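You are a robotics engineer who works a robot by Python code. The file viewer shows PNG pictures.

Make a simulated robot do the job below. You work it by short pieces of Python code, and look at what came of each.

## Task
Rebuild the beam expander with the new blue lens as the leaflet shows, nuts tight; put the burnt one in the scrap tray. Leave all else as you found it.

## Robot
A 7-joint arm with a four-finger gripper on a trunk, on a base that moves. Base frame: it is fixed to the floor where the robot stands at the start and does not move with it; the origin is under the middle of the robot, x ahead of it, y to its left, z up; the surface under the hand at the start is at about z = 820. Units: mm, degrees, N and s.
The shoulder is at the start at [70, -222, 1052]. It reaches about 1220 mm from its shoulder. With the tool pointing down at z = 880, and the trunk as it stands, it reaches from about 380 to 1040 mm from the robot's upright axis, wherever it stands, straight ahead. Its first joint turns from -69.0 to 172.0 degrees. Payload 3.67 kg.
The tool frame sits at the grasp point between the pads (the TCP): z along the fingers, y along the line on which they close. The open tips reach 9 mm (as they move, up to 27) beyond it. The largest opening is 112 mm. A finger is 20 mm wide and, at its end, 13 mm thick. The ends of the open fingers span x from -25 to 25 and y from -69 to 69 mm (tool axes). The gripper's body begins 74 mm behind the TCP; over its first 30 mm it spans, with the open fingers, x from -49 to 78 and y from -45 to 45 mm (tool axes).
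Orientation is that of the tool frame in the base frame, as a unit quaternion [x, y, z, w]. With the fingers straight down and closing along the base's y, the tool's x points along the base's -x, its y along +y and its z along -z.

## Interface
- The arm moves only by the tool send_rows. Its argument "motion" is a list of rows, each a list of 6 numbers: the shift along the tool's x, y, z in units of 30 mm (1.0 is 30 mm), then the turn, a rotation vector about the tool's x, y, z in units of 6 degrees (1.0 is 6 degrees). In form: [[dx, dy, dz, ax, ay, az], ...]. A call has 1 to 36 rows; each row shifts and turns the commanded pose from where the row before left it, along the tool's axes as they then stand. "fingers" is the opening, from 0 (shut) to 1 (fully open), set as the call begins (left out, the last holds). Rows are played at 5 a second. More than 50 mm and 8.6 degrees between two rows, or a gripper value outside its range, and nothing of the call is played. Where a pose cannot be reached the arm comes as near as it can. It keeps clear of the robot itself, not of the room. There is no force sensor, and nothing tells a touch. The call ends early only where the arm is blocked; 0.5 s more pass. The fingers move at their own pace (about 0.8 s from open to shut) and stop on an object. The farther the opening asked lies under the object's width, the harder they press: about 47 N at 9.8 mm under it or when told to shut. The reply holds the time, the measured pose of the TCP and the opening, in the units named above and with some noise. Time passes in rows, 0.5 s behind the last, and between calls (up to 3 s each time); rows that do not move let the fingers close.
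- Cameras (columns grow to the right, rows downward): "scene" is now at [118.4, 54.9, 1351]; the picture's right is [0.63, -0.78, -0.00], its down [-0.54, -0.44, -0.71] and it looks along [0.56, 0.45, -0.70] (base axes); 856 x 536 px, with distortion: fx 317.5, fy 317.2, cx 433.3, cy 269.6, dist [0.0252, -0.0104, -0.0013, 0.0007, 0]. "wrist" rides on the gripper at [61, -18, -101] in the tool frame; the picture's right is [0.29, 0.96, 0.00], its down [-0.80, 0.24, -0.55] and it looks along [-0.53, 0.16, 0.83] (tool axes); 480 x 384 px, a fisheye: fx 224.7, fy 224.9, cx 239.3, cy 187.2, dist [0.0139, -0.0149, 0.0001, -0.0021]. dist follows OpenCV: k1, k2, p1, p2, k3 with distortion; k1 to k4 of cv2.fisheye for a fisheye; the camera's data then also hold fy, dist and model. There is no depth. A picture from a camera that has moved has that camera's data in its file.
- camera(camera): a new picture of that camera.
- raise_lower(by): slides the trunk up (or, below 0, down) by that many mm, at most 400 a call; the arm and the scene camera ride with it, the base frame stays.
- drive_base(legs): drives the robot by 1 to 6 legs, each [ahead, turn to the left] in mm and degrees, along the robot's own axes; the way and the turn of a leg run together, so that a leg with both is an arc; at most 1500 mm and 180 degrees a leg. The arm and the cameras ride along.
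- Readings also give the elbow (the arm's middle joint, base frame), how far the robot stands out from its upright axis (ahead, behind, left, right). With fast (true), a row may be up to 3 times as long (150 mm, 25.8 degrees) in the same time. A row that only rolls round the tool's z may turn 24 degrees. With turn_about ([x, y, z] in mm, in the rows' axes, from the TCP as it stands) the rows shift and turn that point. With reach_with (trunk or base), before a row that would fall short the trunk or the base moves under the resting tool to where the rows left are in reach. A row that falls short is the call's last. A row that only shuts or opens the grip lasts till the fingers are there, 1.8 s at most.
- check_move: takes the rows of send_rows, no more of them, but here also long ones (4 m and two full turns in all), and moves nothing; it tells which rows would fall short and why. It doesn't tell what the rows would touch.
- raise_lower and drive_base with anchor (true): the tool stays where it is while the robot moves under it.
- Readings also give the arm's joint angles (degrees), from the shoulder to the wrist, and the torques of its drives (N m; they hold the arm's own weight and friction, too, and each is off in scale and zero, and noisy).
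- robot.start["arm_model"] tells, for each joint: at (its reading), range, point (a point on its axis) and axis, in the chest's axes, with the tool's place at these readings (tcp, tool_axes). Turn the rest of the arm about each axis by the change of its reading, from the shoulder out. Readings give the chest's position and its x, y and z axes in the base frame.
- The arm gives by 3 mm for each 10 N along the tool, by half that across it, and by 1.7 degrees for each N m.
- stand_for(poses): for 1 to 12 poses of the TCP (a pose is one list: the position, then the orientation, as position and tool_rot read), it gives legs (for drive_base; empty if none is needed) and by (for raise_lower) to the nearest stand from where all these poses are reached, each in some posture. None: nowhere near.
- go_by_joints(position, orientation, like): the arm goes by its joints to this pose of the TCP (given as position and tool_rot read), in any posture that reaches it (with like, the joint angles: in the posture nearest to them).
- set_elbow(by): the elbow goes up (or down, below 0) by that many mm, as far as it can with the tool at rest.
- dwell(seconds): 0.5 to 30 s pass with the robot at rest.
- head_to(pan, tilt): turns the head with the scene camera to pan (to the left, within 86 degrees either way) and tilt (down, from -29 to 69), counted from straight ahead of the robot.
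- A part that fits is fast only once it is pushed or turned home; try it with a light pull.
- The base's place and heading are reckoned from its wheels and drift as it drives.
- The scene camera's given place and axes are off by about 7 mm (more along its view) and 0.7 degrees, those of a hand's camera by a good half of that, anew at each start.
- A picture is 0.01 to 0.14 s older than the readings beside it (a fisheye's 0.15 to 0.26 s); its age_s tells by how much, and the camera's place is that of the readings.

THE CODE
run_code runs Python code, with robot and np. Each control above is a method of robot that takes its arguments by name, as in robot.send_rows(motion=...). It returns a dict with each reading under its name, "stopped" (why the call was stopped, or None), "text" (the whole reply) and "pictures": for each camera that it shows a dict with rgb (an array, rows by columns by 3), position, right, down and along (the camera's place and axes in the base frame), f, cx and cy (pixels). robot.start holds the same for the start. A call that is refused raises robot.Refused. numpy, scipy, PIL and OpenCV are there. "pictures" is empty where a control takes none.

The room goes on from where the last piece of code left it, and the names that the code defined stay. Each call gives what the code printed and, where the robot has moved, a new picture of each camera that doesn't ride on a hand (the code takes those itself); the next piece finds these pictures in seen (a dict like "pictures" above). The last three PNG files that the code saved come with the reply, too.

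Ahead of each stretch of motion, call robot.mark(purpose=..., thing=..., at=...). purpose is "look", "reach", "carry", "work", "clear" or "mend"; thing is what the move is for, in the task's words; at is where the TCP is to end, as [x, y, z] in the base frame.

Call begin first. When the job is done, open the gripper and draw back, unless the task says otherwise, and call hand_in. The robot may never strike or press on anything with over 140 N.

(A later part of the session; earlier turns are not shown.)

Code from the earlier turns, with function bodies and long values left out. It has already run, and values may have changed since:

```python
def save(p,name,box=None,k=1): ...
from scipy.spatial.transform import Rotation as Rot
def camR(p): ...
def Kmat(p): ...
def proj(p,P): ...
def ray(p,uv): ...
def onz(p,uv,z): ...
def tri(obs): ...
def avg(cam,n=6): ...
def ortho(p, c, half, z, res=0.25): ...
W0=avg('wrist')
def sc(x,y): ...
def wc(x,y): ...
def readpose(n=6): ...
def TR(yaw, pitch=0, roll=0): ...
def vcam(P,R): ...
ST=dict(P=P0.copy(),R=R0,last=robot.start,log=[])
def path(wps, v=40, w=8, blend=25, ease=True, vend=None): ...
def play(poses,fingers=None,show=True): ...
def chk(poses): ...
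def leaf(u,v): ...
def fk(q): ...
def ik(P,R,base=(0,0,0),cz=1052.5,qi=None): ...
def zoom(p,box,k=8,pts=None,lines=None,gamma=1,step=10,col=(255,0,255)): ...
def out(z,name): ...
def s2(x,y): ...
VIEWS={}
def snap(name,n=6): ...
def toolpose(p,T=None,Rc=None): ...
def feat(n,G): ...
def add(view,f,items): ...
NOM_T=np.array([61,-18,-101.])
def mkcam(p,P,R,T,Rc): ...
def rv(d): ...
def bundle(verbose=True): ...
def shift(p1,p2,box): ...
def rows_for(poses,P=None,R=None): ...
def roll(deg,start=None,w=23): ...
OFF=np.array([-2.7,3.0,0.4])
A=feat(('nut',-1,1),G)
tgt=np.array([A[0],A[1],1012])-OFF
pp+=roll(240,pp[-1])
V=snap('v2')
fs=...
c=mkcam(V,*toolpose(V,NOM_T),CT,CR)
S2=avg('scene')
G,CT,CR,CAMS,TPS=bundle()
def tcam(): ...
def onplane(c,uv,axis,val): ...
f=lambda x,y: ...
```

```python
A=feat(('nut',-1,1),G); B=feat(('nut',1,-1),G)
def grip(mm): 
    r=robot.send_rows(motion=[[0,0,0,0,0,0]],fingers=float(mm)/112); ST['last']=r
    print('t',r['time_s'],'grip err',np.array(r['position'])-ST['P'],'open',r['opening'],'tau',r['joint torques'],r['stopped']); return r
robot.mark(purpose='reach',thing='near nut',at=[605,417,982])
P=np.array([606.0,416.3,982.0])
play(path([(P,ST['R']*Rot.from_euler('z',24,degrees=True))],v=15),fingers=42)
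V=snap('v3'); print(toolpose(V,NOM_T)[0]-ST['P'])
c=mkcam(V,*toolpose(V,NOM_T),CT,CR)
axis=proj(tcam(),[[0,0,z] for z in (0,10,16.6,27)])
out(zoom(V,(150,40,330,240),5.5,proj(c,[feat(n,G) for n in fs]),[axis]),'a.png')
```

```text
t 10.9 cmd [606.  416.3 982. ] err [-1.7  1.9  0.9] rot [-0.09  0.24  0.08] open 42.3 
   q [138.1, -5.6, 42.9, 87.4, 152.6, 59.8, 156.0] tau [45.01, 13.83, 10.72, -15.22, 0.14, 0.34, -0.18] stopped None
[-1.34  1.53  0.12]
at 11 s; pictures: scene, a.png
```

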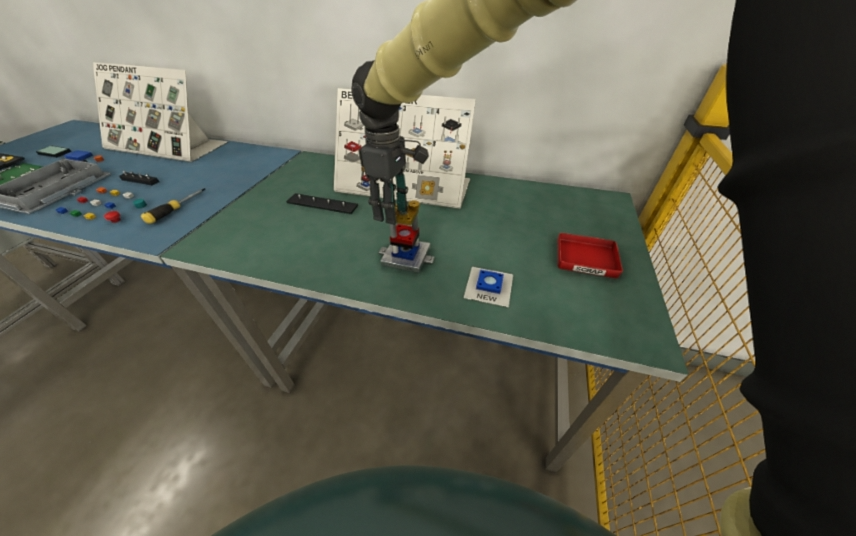

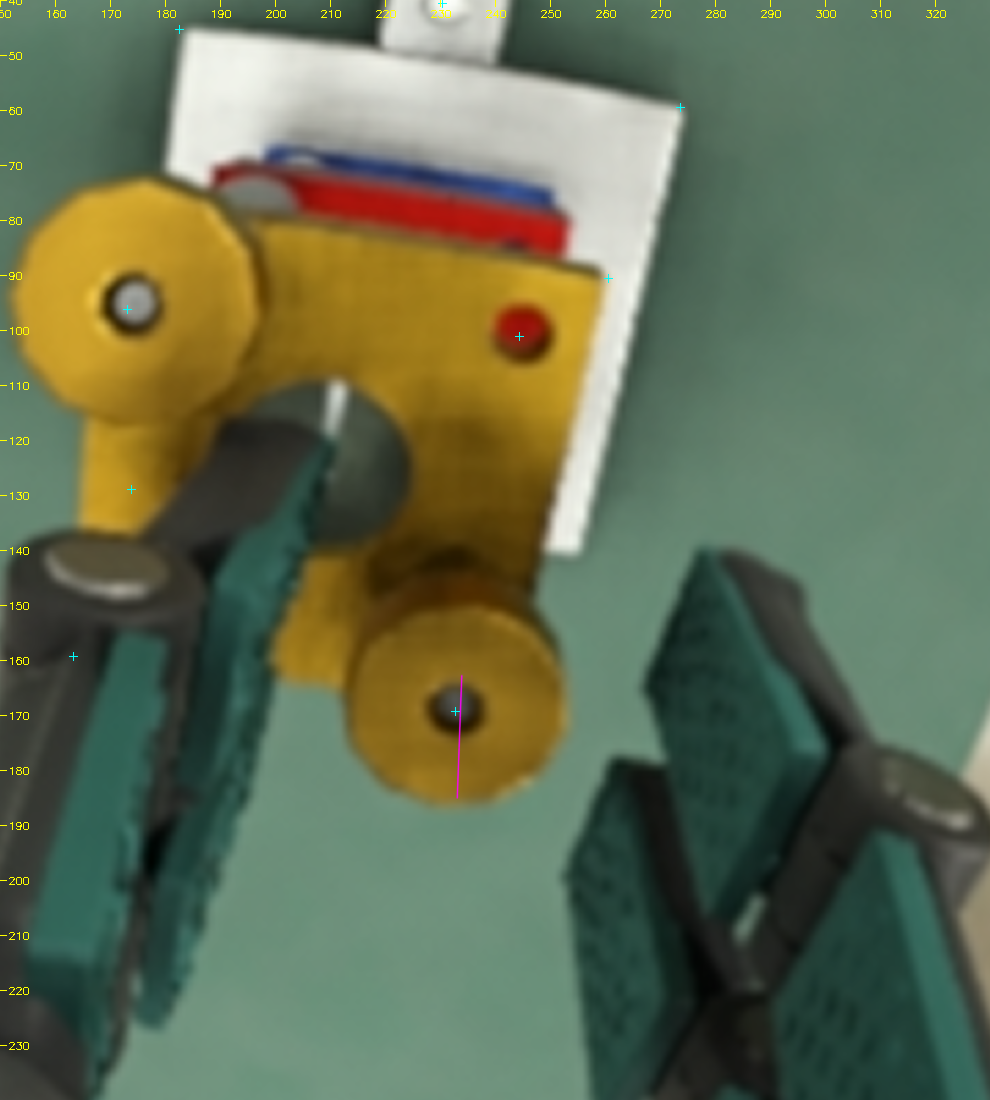

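```python
add('v3',lambda x,y:(150+x/5.5,40+y/5.5),[(('base',1,-1),(183,28)),(('base',-1,-1),(685,108)),(('base',-1,1),(581,555)),(('yh',-1,-1),(522,334)),(('nut',1,-1),(132,305)),(('nut',-1,1),(457,708))])
robot.mark(purpose='work',thing='near nut',at=[605,417,982])
grip(0)
Va=snap('v4')
play(roll(-310))
V=snap('v5'); print(ST['last']['text'])
out(np.hstack([zoom(Va,(170,90,300,240),5),zoom(V,(170,90,300,240),5)]),'a.png'); save(V,'w.png',k=2)
```

```text
t 11.4 grip err [ 0.1 -0.6  0. ] open 22.0 tau [44.87, 13.21, 12.17, -15.82, 0.35, 0.06, -0.05] None
t 14.8 cmd [606.  416.3 982. ] err [-0.4  0.1  1.2] rot [-0.17 -0.19 -0.35] open 21.6 
   q [106.7, 9.9, 85.8, 87.4, 106.4, 89.7, -128.8] tau [50.75, 0.3, 21.68, -5.87, -0.04, -0.37, -0.12] stopped None
time_s: 14.8
position: [605.6, 416.4, 983.2]
tool_rot: [-0.388, 0.922, -0.002, 0.001]
opening: 21.6
joint angles: [106.7, 9.9, 85.8, 87.4, 106.4, 89.7, -128.8]
joint torques: [50.75, 0.3, 21.68, -5.87, -0.04, -0.37, -0.12]
elbow: [626.4, -62.1, 1197.8]
joints allow a turn about the tool's z of: [330.0, -40.0]
trunk travel left (down, up): [-500.0, 340.0]
robot x, y, heading: [-0.4, 3.4, 20.3]
stands out: [763.0, 280.0, 300.0, 350.0]
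chest position: [1.2, -0.9, 1052.1]
chest axes: [[0.9388, 0.3444, 0.0], [-0.3444, 0.9388, 0.0006], [0.0002, -0.0005, 1.0]]
head pan, tilt: [8.1, 44.0]
at 15 s; pictures: scene, a.png, w.png
```

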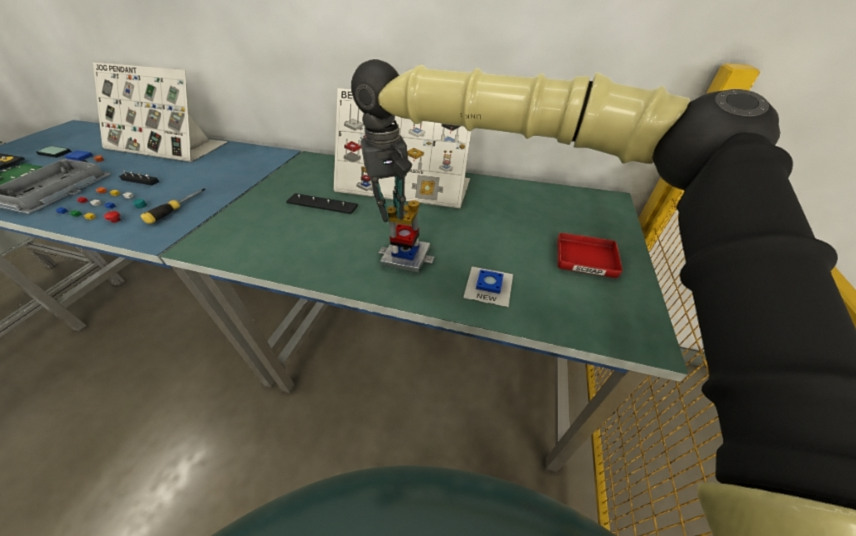

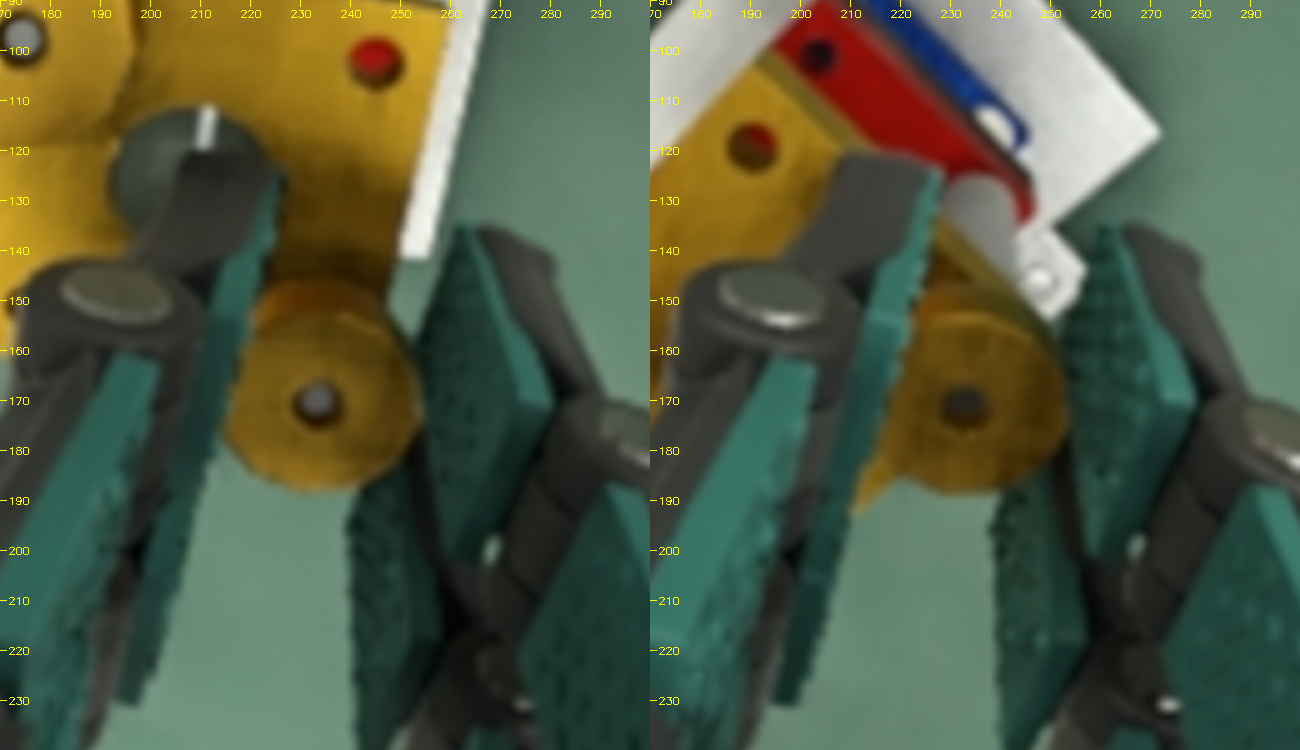

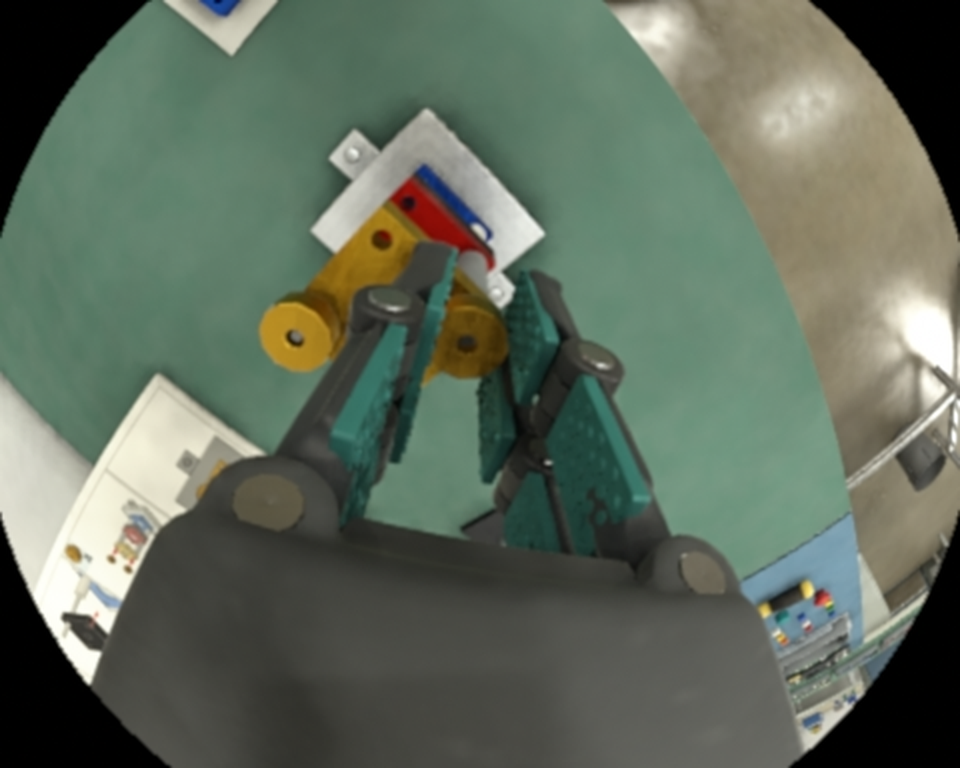

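```python
def dz(d,n=1): return [(ST['P']+[0,0,d*(i+1)/n],ST['R']) for i in range(n)]
def zmeas(p): return toolpose(p,NOM_T)[0]
print(zmeas(Va),zmeas(V))
grip(34)
pp=dz(1.5); play(pp+roll(315,pp[-1]))
Vb=snap('v6'); print(zmeas(Vb))
grip(0)
pp=dz(4.5); play(pp+roll(-315,pp[-1]))
V=snap('v7'); print(zmeas(V))
out(np.hstack([zoom(Vb,(170,90,300,240),5),zoom(V,(170,90,300,240),5)]),'a.png')
```

```text
[606.34 417.65 983.69] [605.22 416.46 983.23]
t 15.4 grip err [ 0.1  1.8 -0.9] open 34.5 tau [51.71, 2.87, 21.42, -5.44, 0.0, 0.37, -0.18] None
t 19.1 cmd [606.  416.3 983.5] err [-2.   0.9  0.1] rot [ 0.08 -0.08 -0.35] open 34.5 
   q [138.4, -5.7, 42.8, 87.5, 152.7, 59.6, 161.5] tau [44.15, 13.04, 11.0, -15.22, 0.04, 0.46, -0.16] stopped None
[604.43 418.49 983.38]
t 19.6 grip err [ 0.1 -0.1  0.1] open 22.1 tau [44.51, 11.78, 12.58, -14.57, 0.61, 0.27, -0.24] None
t 23.2 cmd [606.  416.3 988. ] err [ 0.   0.9 -3.8] rot [-0.26  0.02  0.16] open 21.6 
   q [106.3, 10.0, 86.4, 87.4, 106.0, 90.4, -129.1] tau [58.3, 2.84, 27.23, -8.13, -0.24, -0.49, -0.14] stopped None
[604.01 417.39 984.65]
at 23 s; pictures: scene, a.png
```

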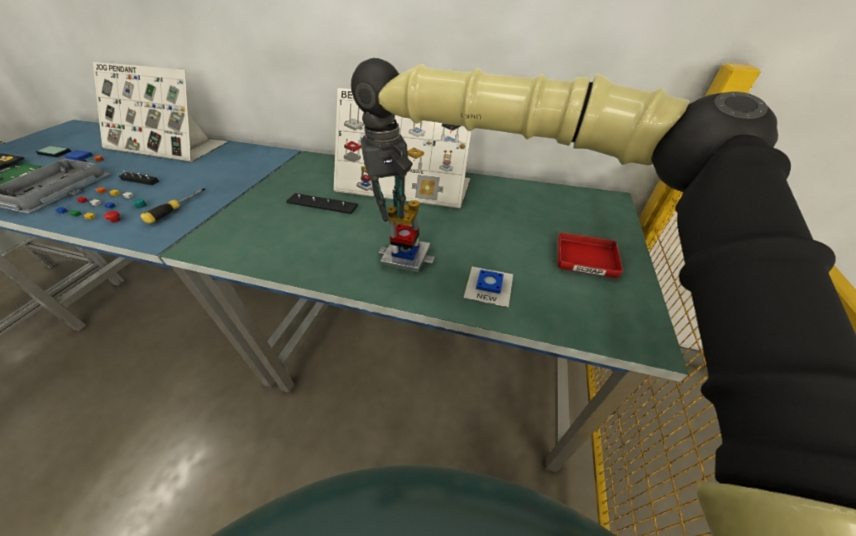

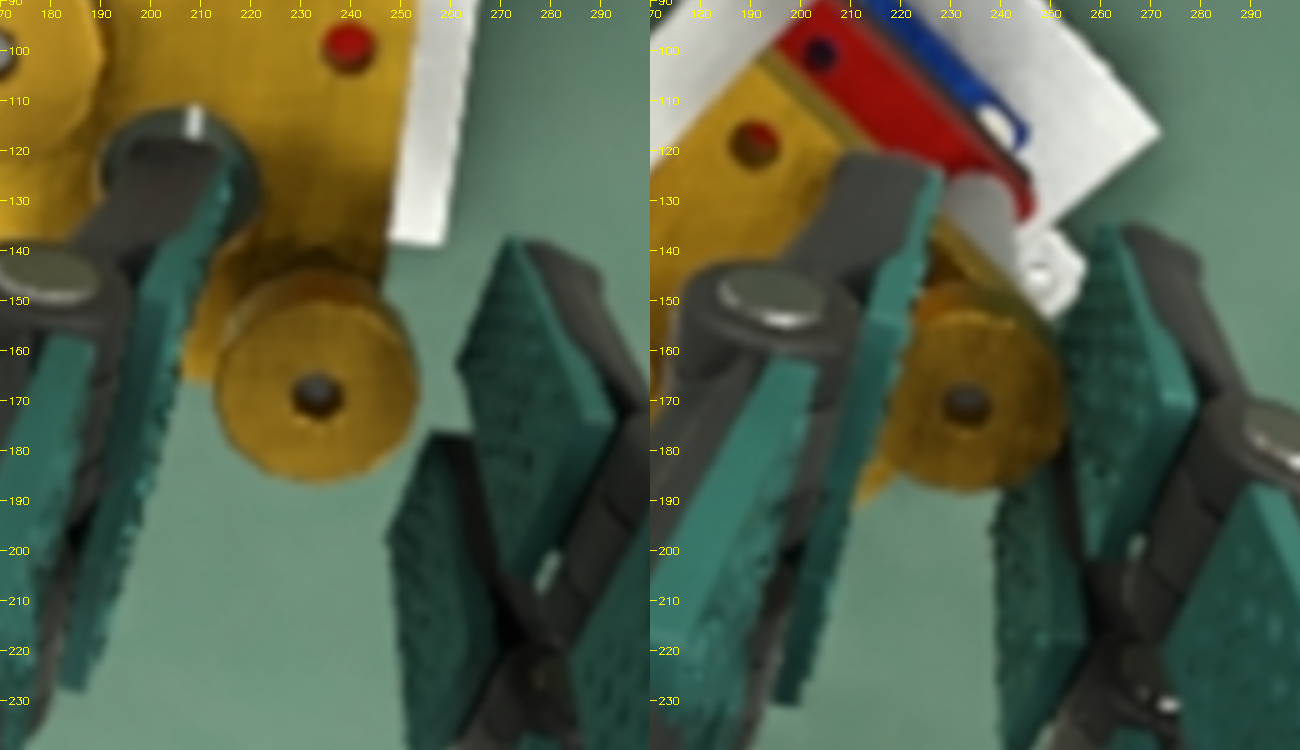

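```python
def unscrew_stroke(name,back=-3.2,ang=315):
    grip(34)
    pp=dz(back); play(pp+roll(ang,pp[-1]),show=False)
    grip(0)
    pp=dz(4.5); r=play(pp+roll(-ang,pp[-1]))
    V=snap(name); e=(zmeas(V)[2]+r['position'][2])/2-ST['P'][2]; print(name,'z',zmeas(V),'ez',round(e,2)); return e>-1.6,V
for i in range(2):
    free,V=unscrew_stroke('uA%d'%i)
    if free: break
out(np.hstack([zoom(VIEWS['v7'],(170,90,300,240),5),zoom(V,(170,90,300,240),5)]),'a.png')
```

```text
t 24.3 grip err [-0.4  2.7 -0.7] open 34.4 tau [51.71, 3.22, 21.21, -5.78, 0.11, 0.42, -0.1] None
t 28.7 grip err [-0.5  1.5 -0.2] open 22.0 tau [45.93, 11.9, 14.32, -15.51, 0.88, -0.17, -0.09] None
t 32.3 cmd [606.  416.3 989.3] err [-1.4 -0.9 -2.1] rot [-0.32 -0.13 -0.31] open 21.5 
   q [106.1, 10.0, 86.8, 87.4, 105.6, 90.6, -128.5] tau [58.87, 0.99, 27.8, -6.98, 0.19, -1.0, -0.09] stopped None
uA0 z [605.09 417.03 986.36] ez -2.52
t 32.9 grip err [-0.7  2.7 -0.8] open 34.4 tau [52.42, 2.88, 22.07, -6.09, 0.14, 0.53, -0.2] None
t 37.5 grip err [-1.1  1.3  0.3] open 22.0 tau [45.48, 10.51, 14.81, -16.65, 0.66, -0.39, -0.15] None
t 41.1 cmd [606.  416.3 990.6] err [-0.5 -0.5 -4.1] rot [-0.17 -0.19 -0.35] open 21.6 
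   q [105.9, 10.0, 87.2, 87.3, 105.5, 91.0, -128.5] tau [56.99, 0.0, 26.21, -5.43, 0.89, -0.49, -0.02] stopped None
uA1 z [605.86 417.18 986.42] ez -4.14
at 41 s; pictures: scene, a.png
```

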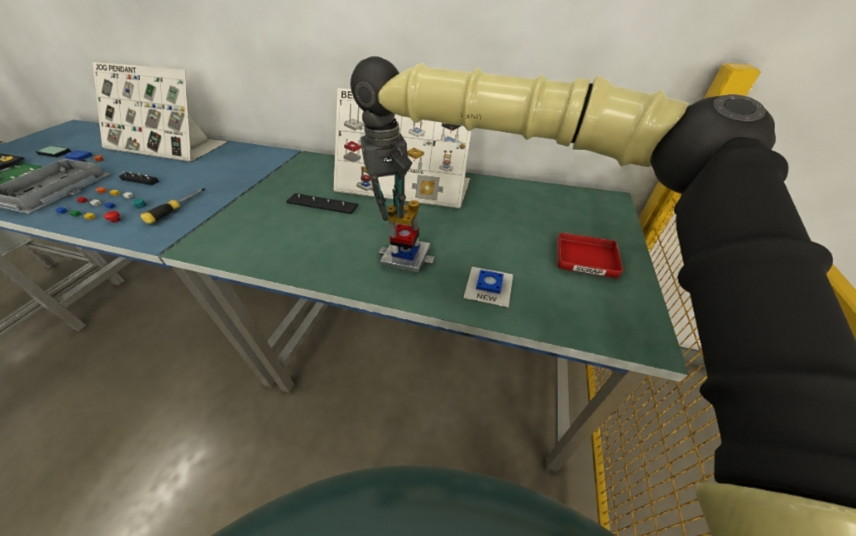

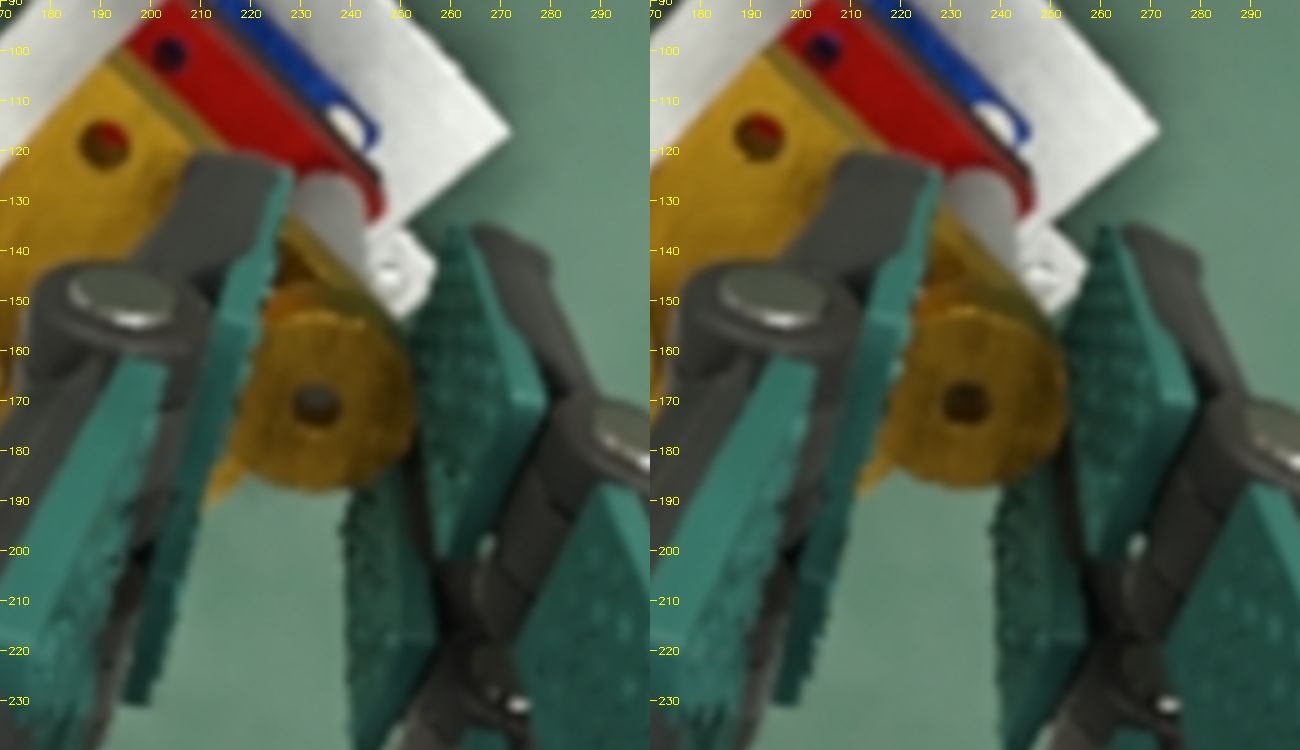

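```python
def isfree(name):
    r=ST['last']; V=snap(name); e=(zmeas(V)[2]+r['position'][2])/2-ST['P'][2]; print(name,'z',zmeas(V),'ez',round(e,2)); return e>-1.5,V
def unscrew_stroke(name,back=-3.6,ang=345):
    grip(34)
    pp=dz(back); play(pp+roll(ang,pp[-1]),show=False)
    grip(0)
    pp=dz(4.5); play(pp+roll(-ang,pp[-1]))
    return isfree(name)
play(roll(-30)); free,V=isfree('uA2')
for i in range(3,6):
    if free: break
    free,V=unscrew_stroke('uA%d'%i)
out(np.hstack([zoom(VIEWS['uA2'],(170,90,300,240),5),zoom(V,(170,90,300,240),5)]),'a.png')
S=avg('scene'); out(zoom(S,(370,185,440,275),10,gamma=.7),'c.png')
```

```text
t 42.0 cmd [606.  416.3 990.6] err [-0.5 -0.5 -4. ] rot [-0.25 -0.05 -0.13] open 21.6 
   q [104.4, 10.1, 89.2, 87.4, 103.9, 92.5, -158.3] tau [59.94, 2.96, 27.46, -6.92, -0.26, -0.31, -0.06] stopped None
uA2 z [604.51 417.82 986.93] ez -3.84
t 42.9 grip err [-2.2  1.5  0.1] open 34.4 tau [51.67, 2.46, 21.51, -4.84, 0.05, 0.42, -0.07] None
t 47.4 grip err [-0.6  0.7 -1.4] open 22.2 tau [45.81, 10.43, 14.97, -16.91, 0.58, -0.62, -0.18] None
t 51.3 cmd [606.  416.3 991.5] err [-0.7  1.3 -0.7] rot [-0.07  0.09 -0.13] open 22.2 
   q [104.3, 10.0, 90.0, 87.0, 103.9, 93.2, -158.3] tau [53.03, 0.43, 23.5, -4.11, 0.69, -0.09, -0.17] stopped None
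uA3 z [605.13 417.44 993.44] ez 0.62
at 51 s; pictures: scene, a.png, c.png
```

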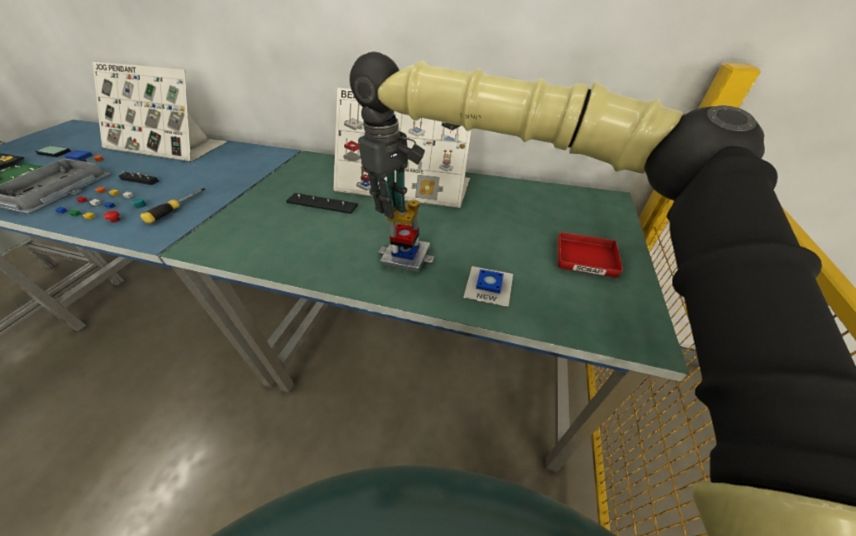

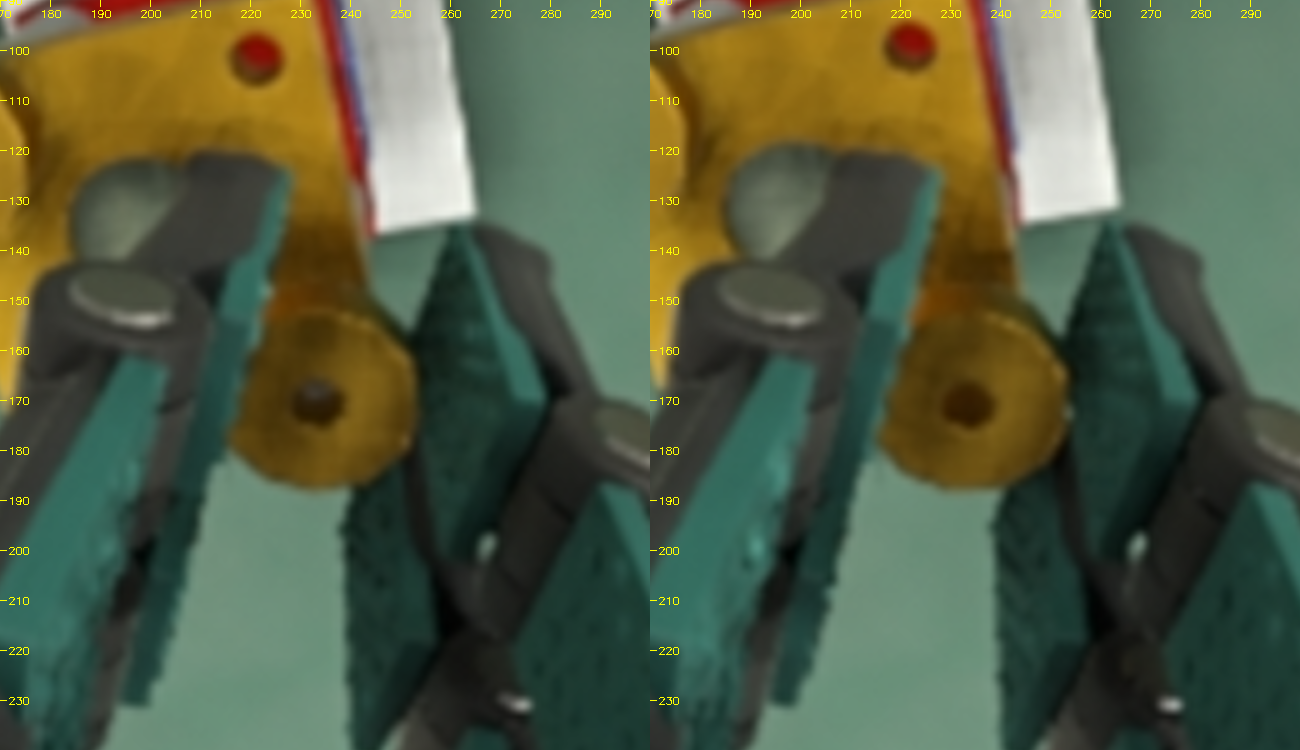

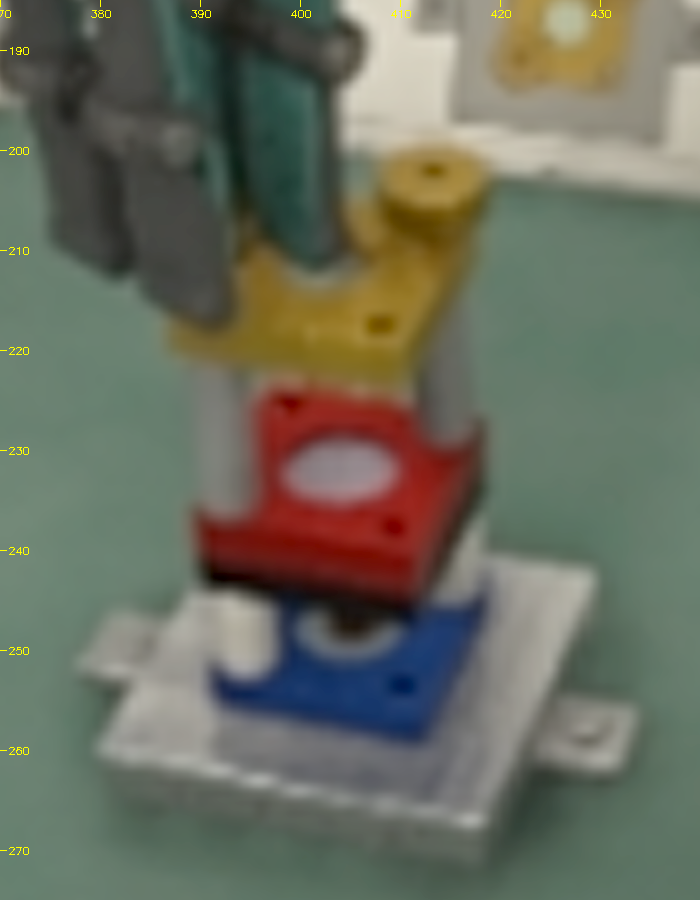

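```python
print(proj(tcam(),[[0,0,z] for z in (14,16,18,20)]))
V=VIEWS['v5']; fs2=[('base',-1,-1),('base',1,-1),('base',-1,1),('scr',0,-1),('scr',0,1),('yh',-1,-1),('rh',-1,-1),('nut',1,-1)]
c=mkcam(V,*toolpose(V,NOM_T),CT,CR)
out(zoom(V,(125,45,285,195),7,proj(c,[feat(n,G) for n in fs2])),'a.png')
```

```text
[[233.51 172.5 ]
 [233.57 170.89]
 [233.62 169.31]
 [233.68 167.78]]
at 51 s; pictures: a.png
```

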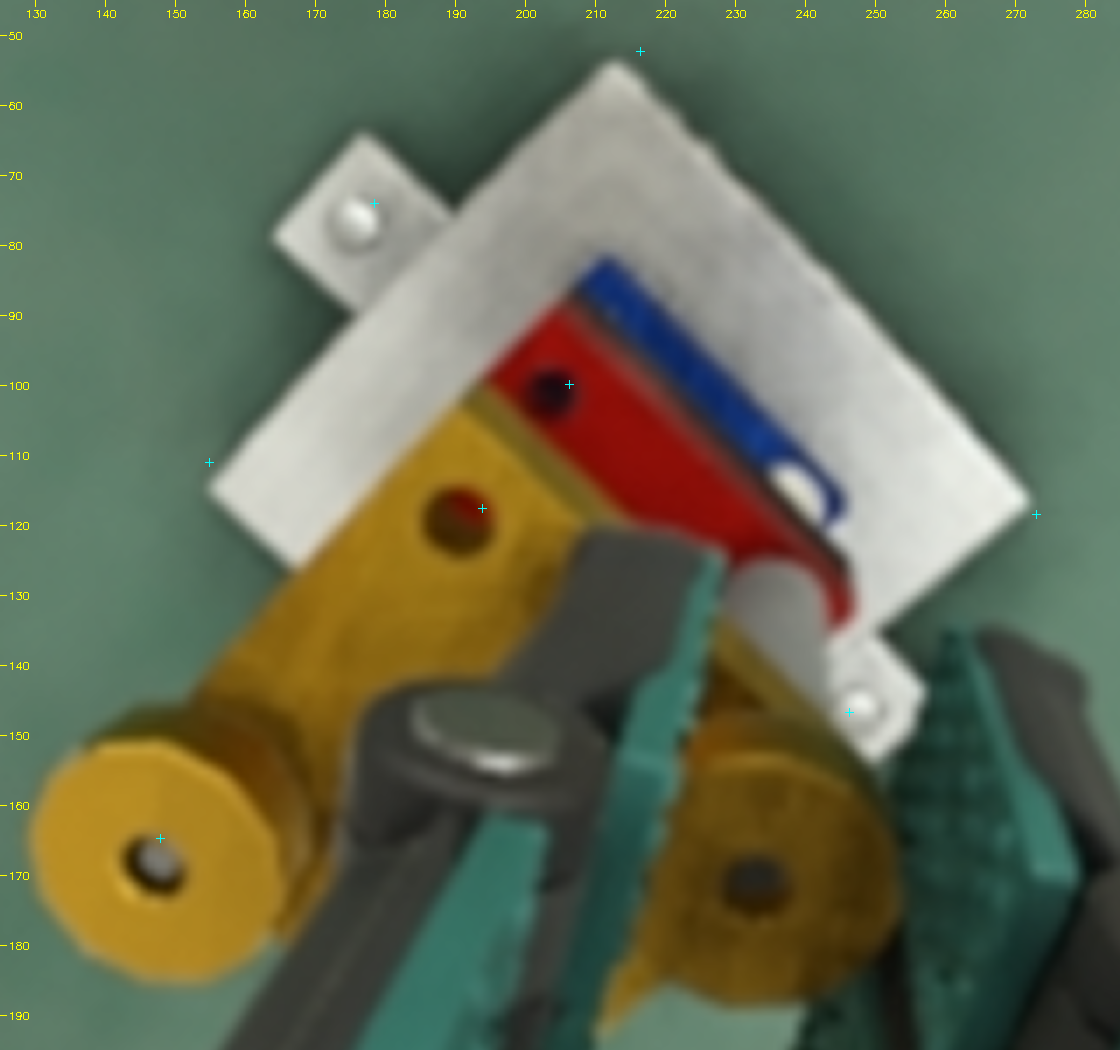

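```python
Vn=avg('wrist'); Vo=VIEWS['uA3']
print(Vn['position'],Vo['position'],Vn['age_s'],Vo['age_s'],shift(Vo,Vn,(190,30,270,110)))
c=mkcam(Vn,*toolpose(Vn,NOM_T),CT,CR)
out(zoom(Vn,(125,15,285,195),6,proj(c,[feat(n,G) for n in fs2])),'a.png')
```

```text
[ 607.9  354.  1094.5] [ 607.9  354.  1094.5] 0.173 0.173 [-0.  0.]
at 51 s; pictures: a.png
```

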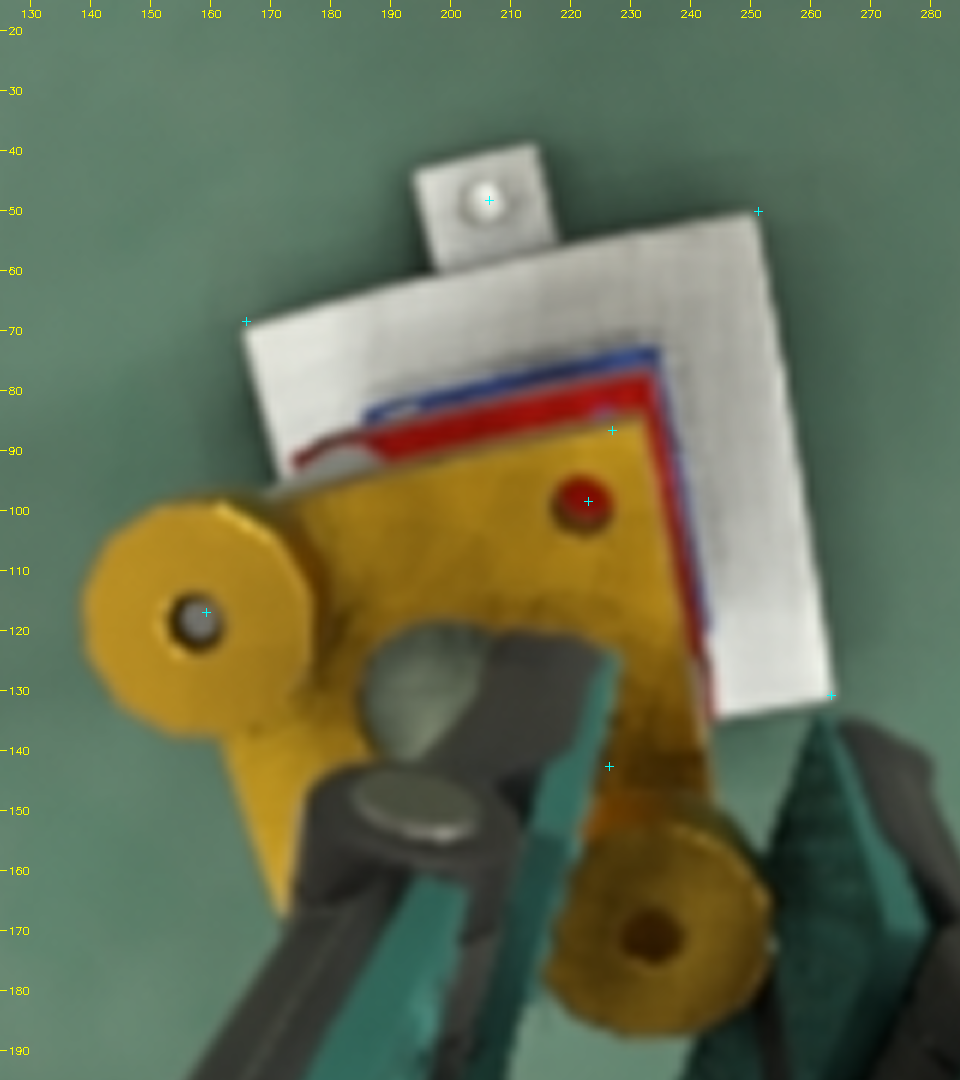

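```python
def SP(a,b,z): return np.array([G['cx'],G['cy'],0])+Rot.from_euler('z',G['psi'],degrees=True).apply([a,b,z])
def hold(poses,n=2): return poses+[poses[-1]]*n
def spin(poses,deg):
    # spread an extra roll over the rows
    n=len(poses); return [(P,R*Rot.from_euler('z',deg*(i+1)/n,degrees=True)) for i,(P,R) in enumerate(poses)]
def yaw_of(R): x=R.apply([-1,0,0]); return np.degrees(np.arctan2(x[1],x[0]))
print(yaw_of(ST['R']))
PN_A=SP(-100,130,0)
robot.mark(purpose='carry',thing='near nut',at=[*PN_A[:2].round(),852])
P=ST['P']
pp=path([(P+[0,0,14],None)],v=8,ease=False)
sv=dict(ST); ST['P'],ST['R']=pp[-1]
p2=path([(P+[0,0,34],None),(np.r_[PN_A[:2],1000],None),(np.r_[PN_A[:2],862],None)],v=40,blend=60); ST.update(sv)
pp=hold(pp+spin(p2,min(8*len(p2),yaw_of(ST['R'])-13))); print(len(pp),chk(pp),np.array([p for p,_ in pp]))
```

```text
75.99999999999999
14 every row is in reach [[ 606.    416.3   998.5 ]
 [ 606.    416.3  1005.5 ]
 [ 604.96  417.21 1021.34]
 [ 581.96  437.38 1019.56]
 [ 556.08  460.08 1013.17]
 [ 531.82  481.36 1004.98]
 [ 514.66  496.41  988.94]
 [ 505.05  504.83  964.55]
 [ 502.8   506.81  932.03]
 [ 502.8   506.81  897.01]
 [ 502.8   506.81  872.5 ]
 [ 502.8   506.81  862.  ]
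 [ 502.8   506.81  862.  ]
 [ 502.8   506.81  862.  ]]
at 51 s; pictures: scene
```

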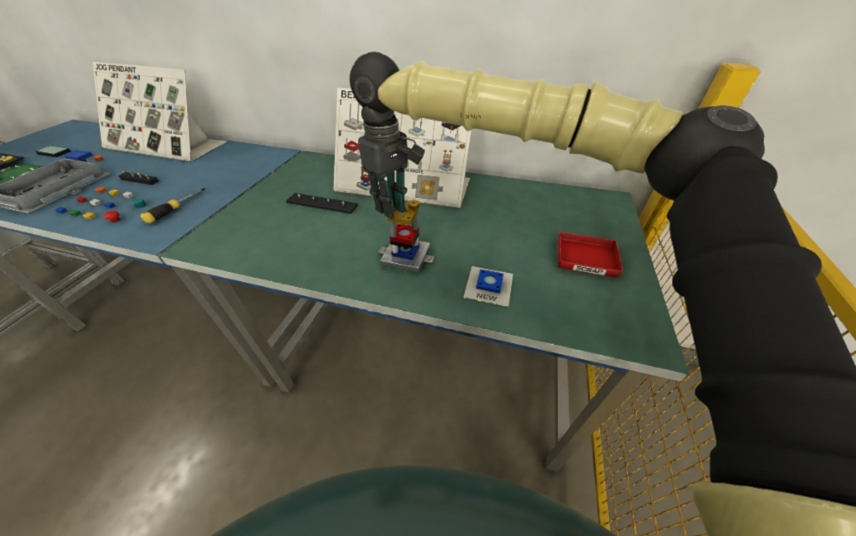

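```python
pp=pp[:-2]; P,R=pp[-1]
pp+=[(np.r_[P[:2],z],R) for z in (857,854,852)]
play(hold(pp))
V=snap('pA'); print(zmeas(V)); save(V,'w.png',k=2)
S=avg('scene'); out(zoom(S,(290,170,440,300),7,gamma=.7),'c.png')
```

```text
t 55.1 cmd [502.8  506.81 852.  ] err [-1.9   0.99 -0.5 ] rot [ 0.07  0.35 -0.03] open 22.2 
   q [101.1, -2.1, 80.0, 86.2, 102.2, 80.4, -86.6] tau [50.81, 4.38, 22.28, -4.58, 0.03, 0.33, -0.16] stopped None
[500.23 510.27 853.04]
at 55 s; pictures: scene, w.png, c.png
```

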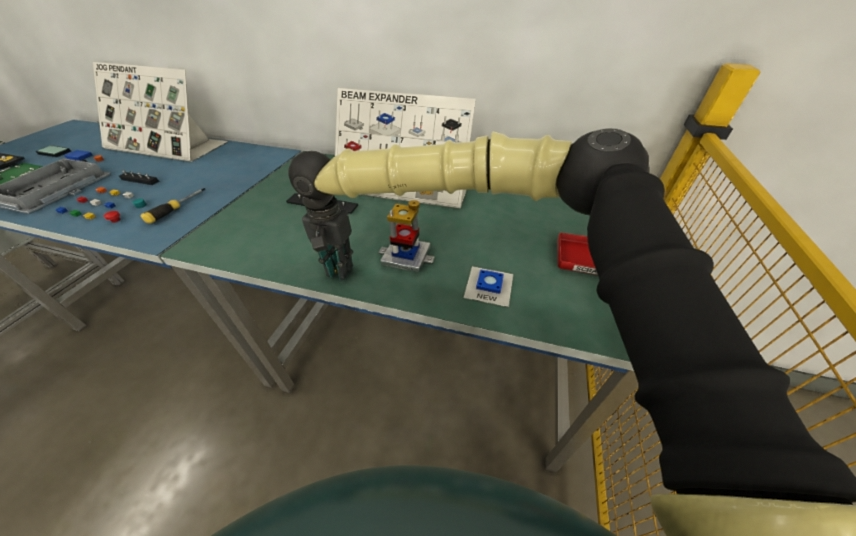

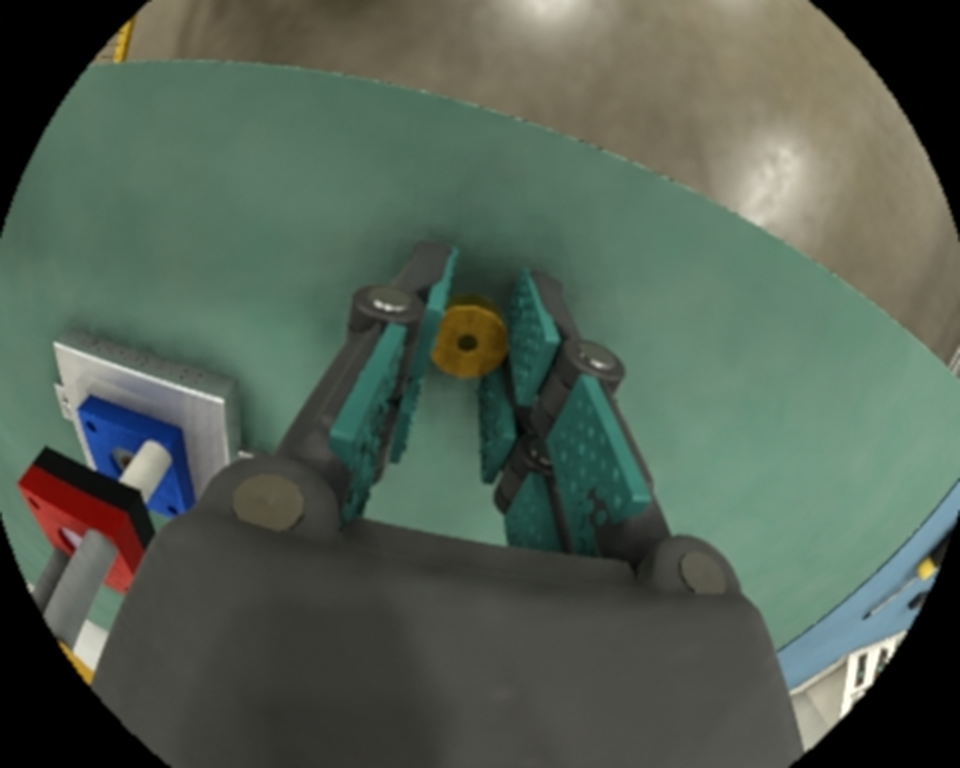

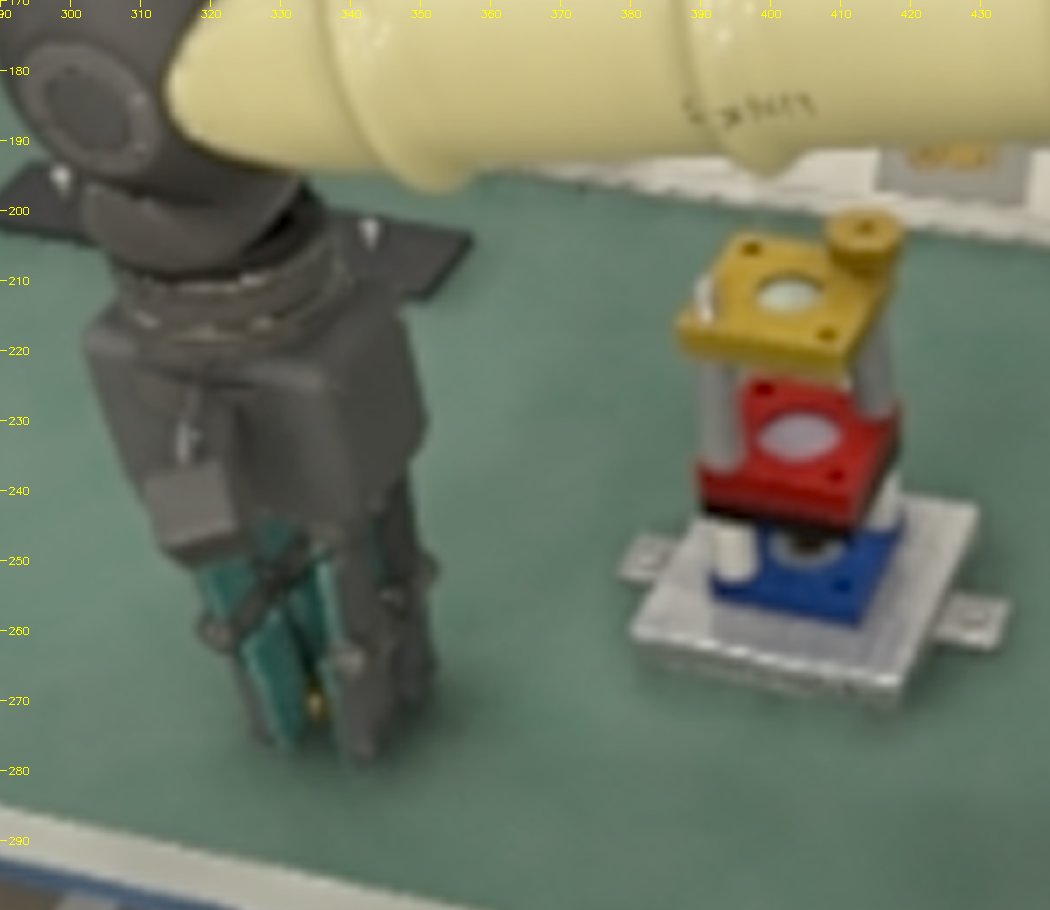

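```python
c=mkcam(V,*toolpose(V,NOM_T),CT,CR)
fs3=[('base',-1,-1),('base',-1,1),('bh',-1,-1),('bh',1,1),('rh',-1,-1)]
out(zoom(V,(0,155,135,345),7,proj(c,[feat(n,G) for n in fs3]),gamma=.8),'a.png')
```

```text
at 55 s; pictures: a.png
```

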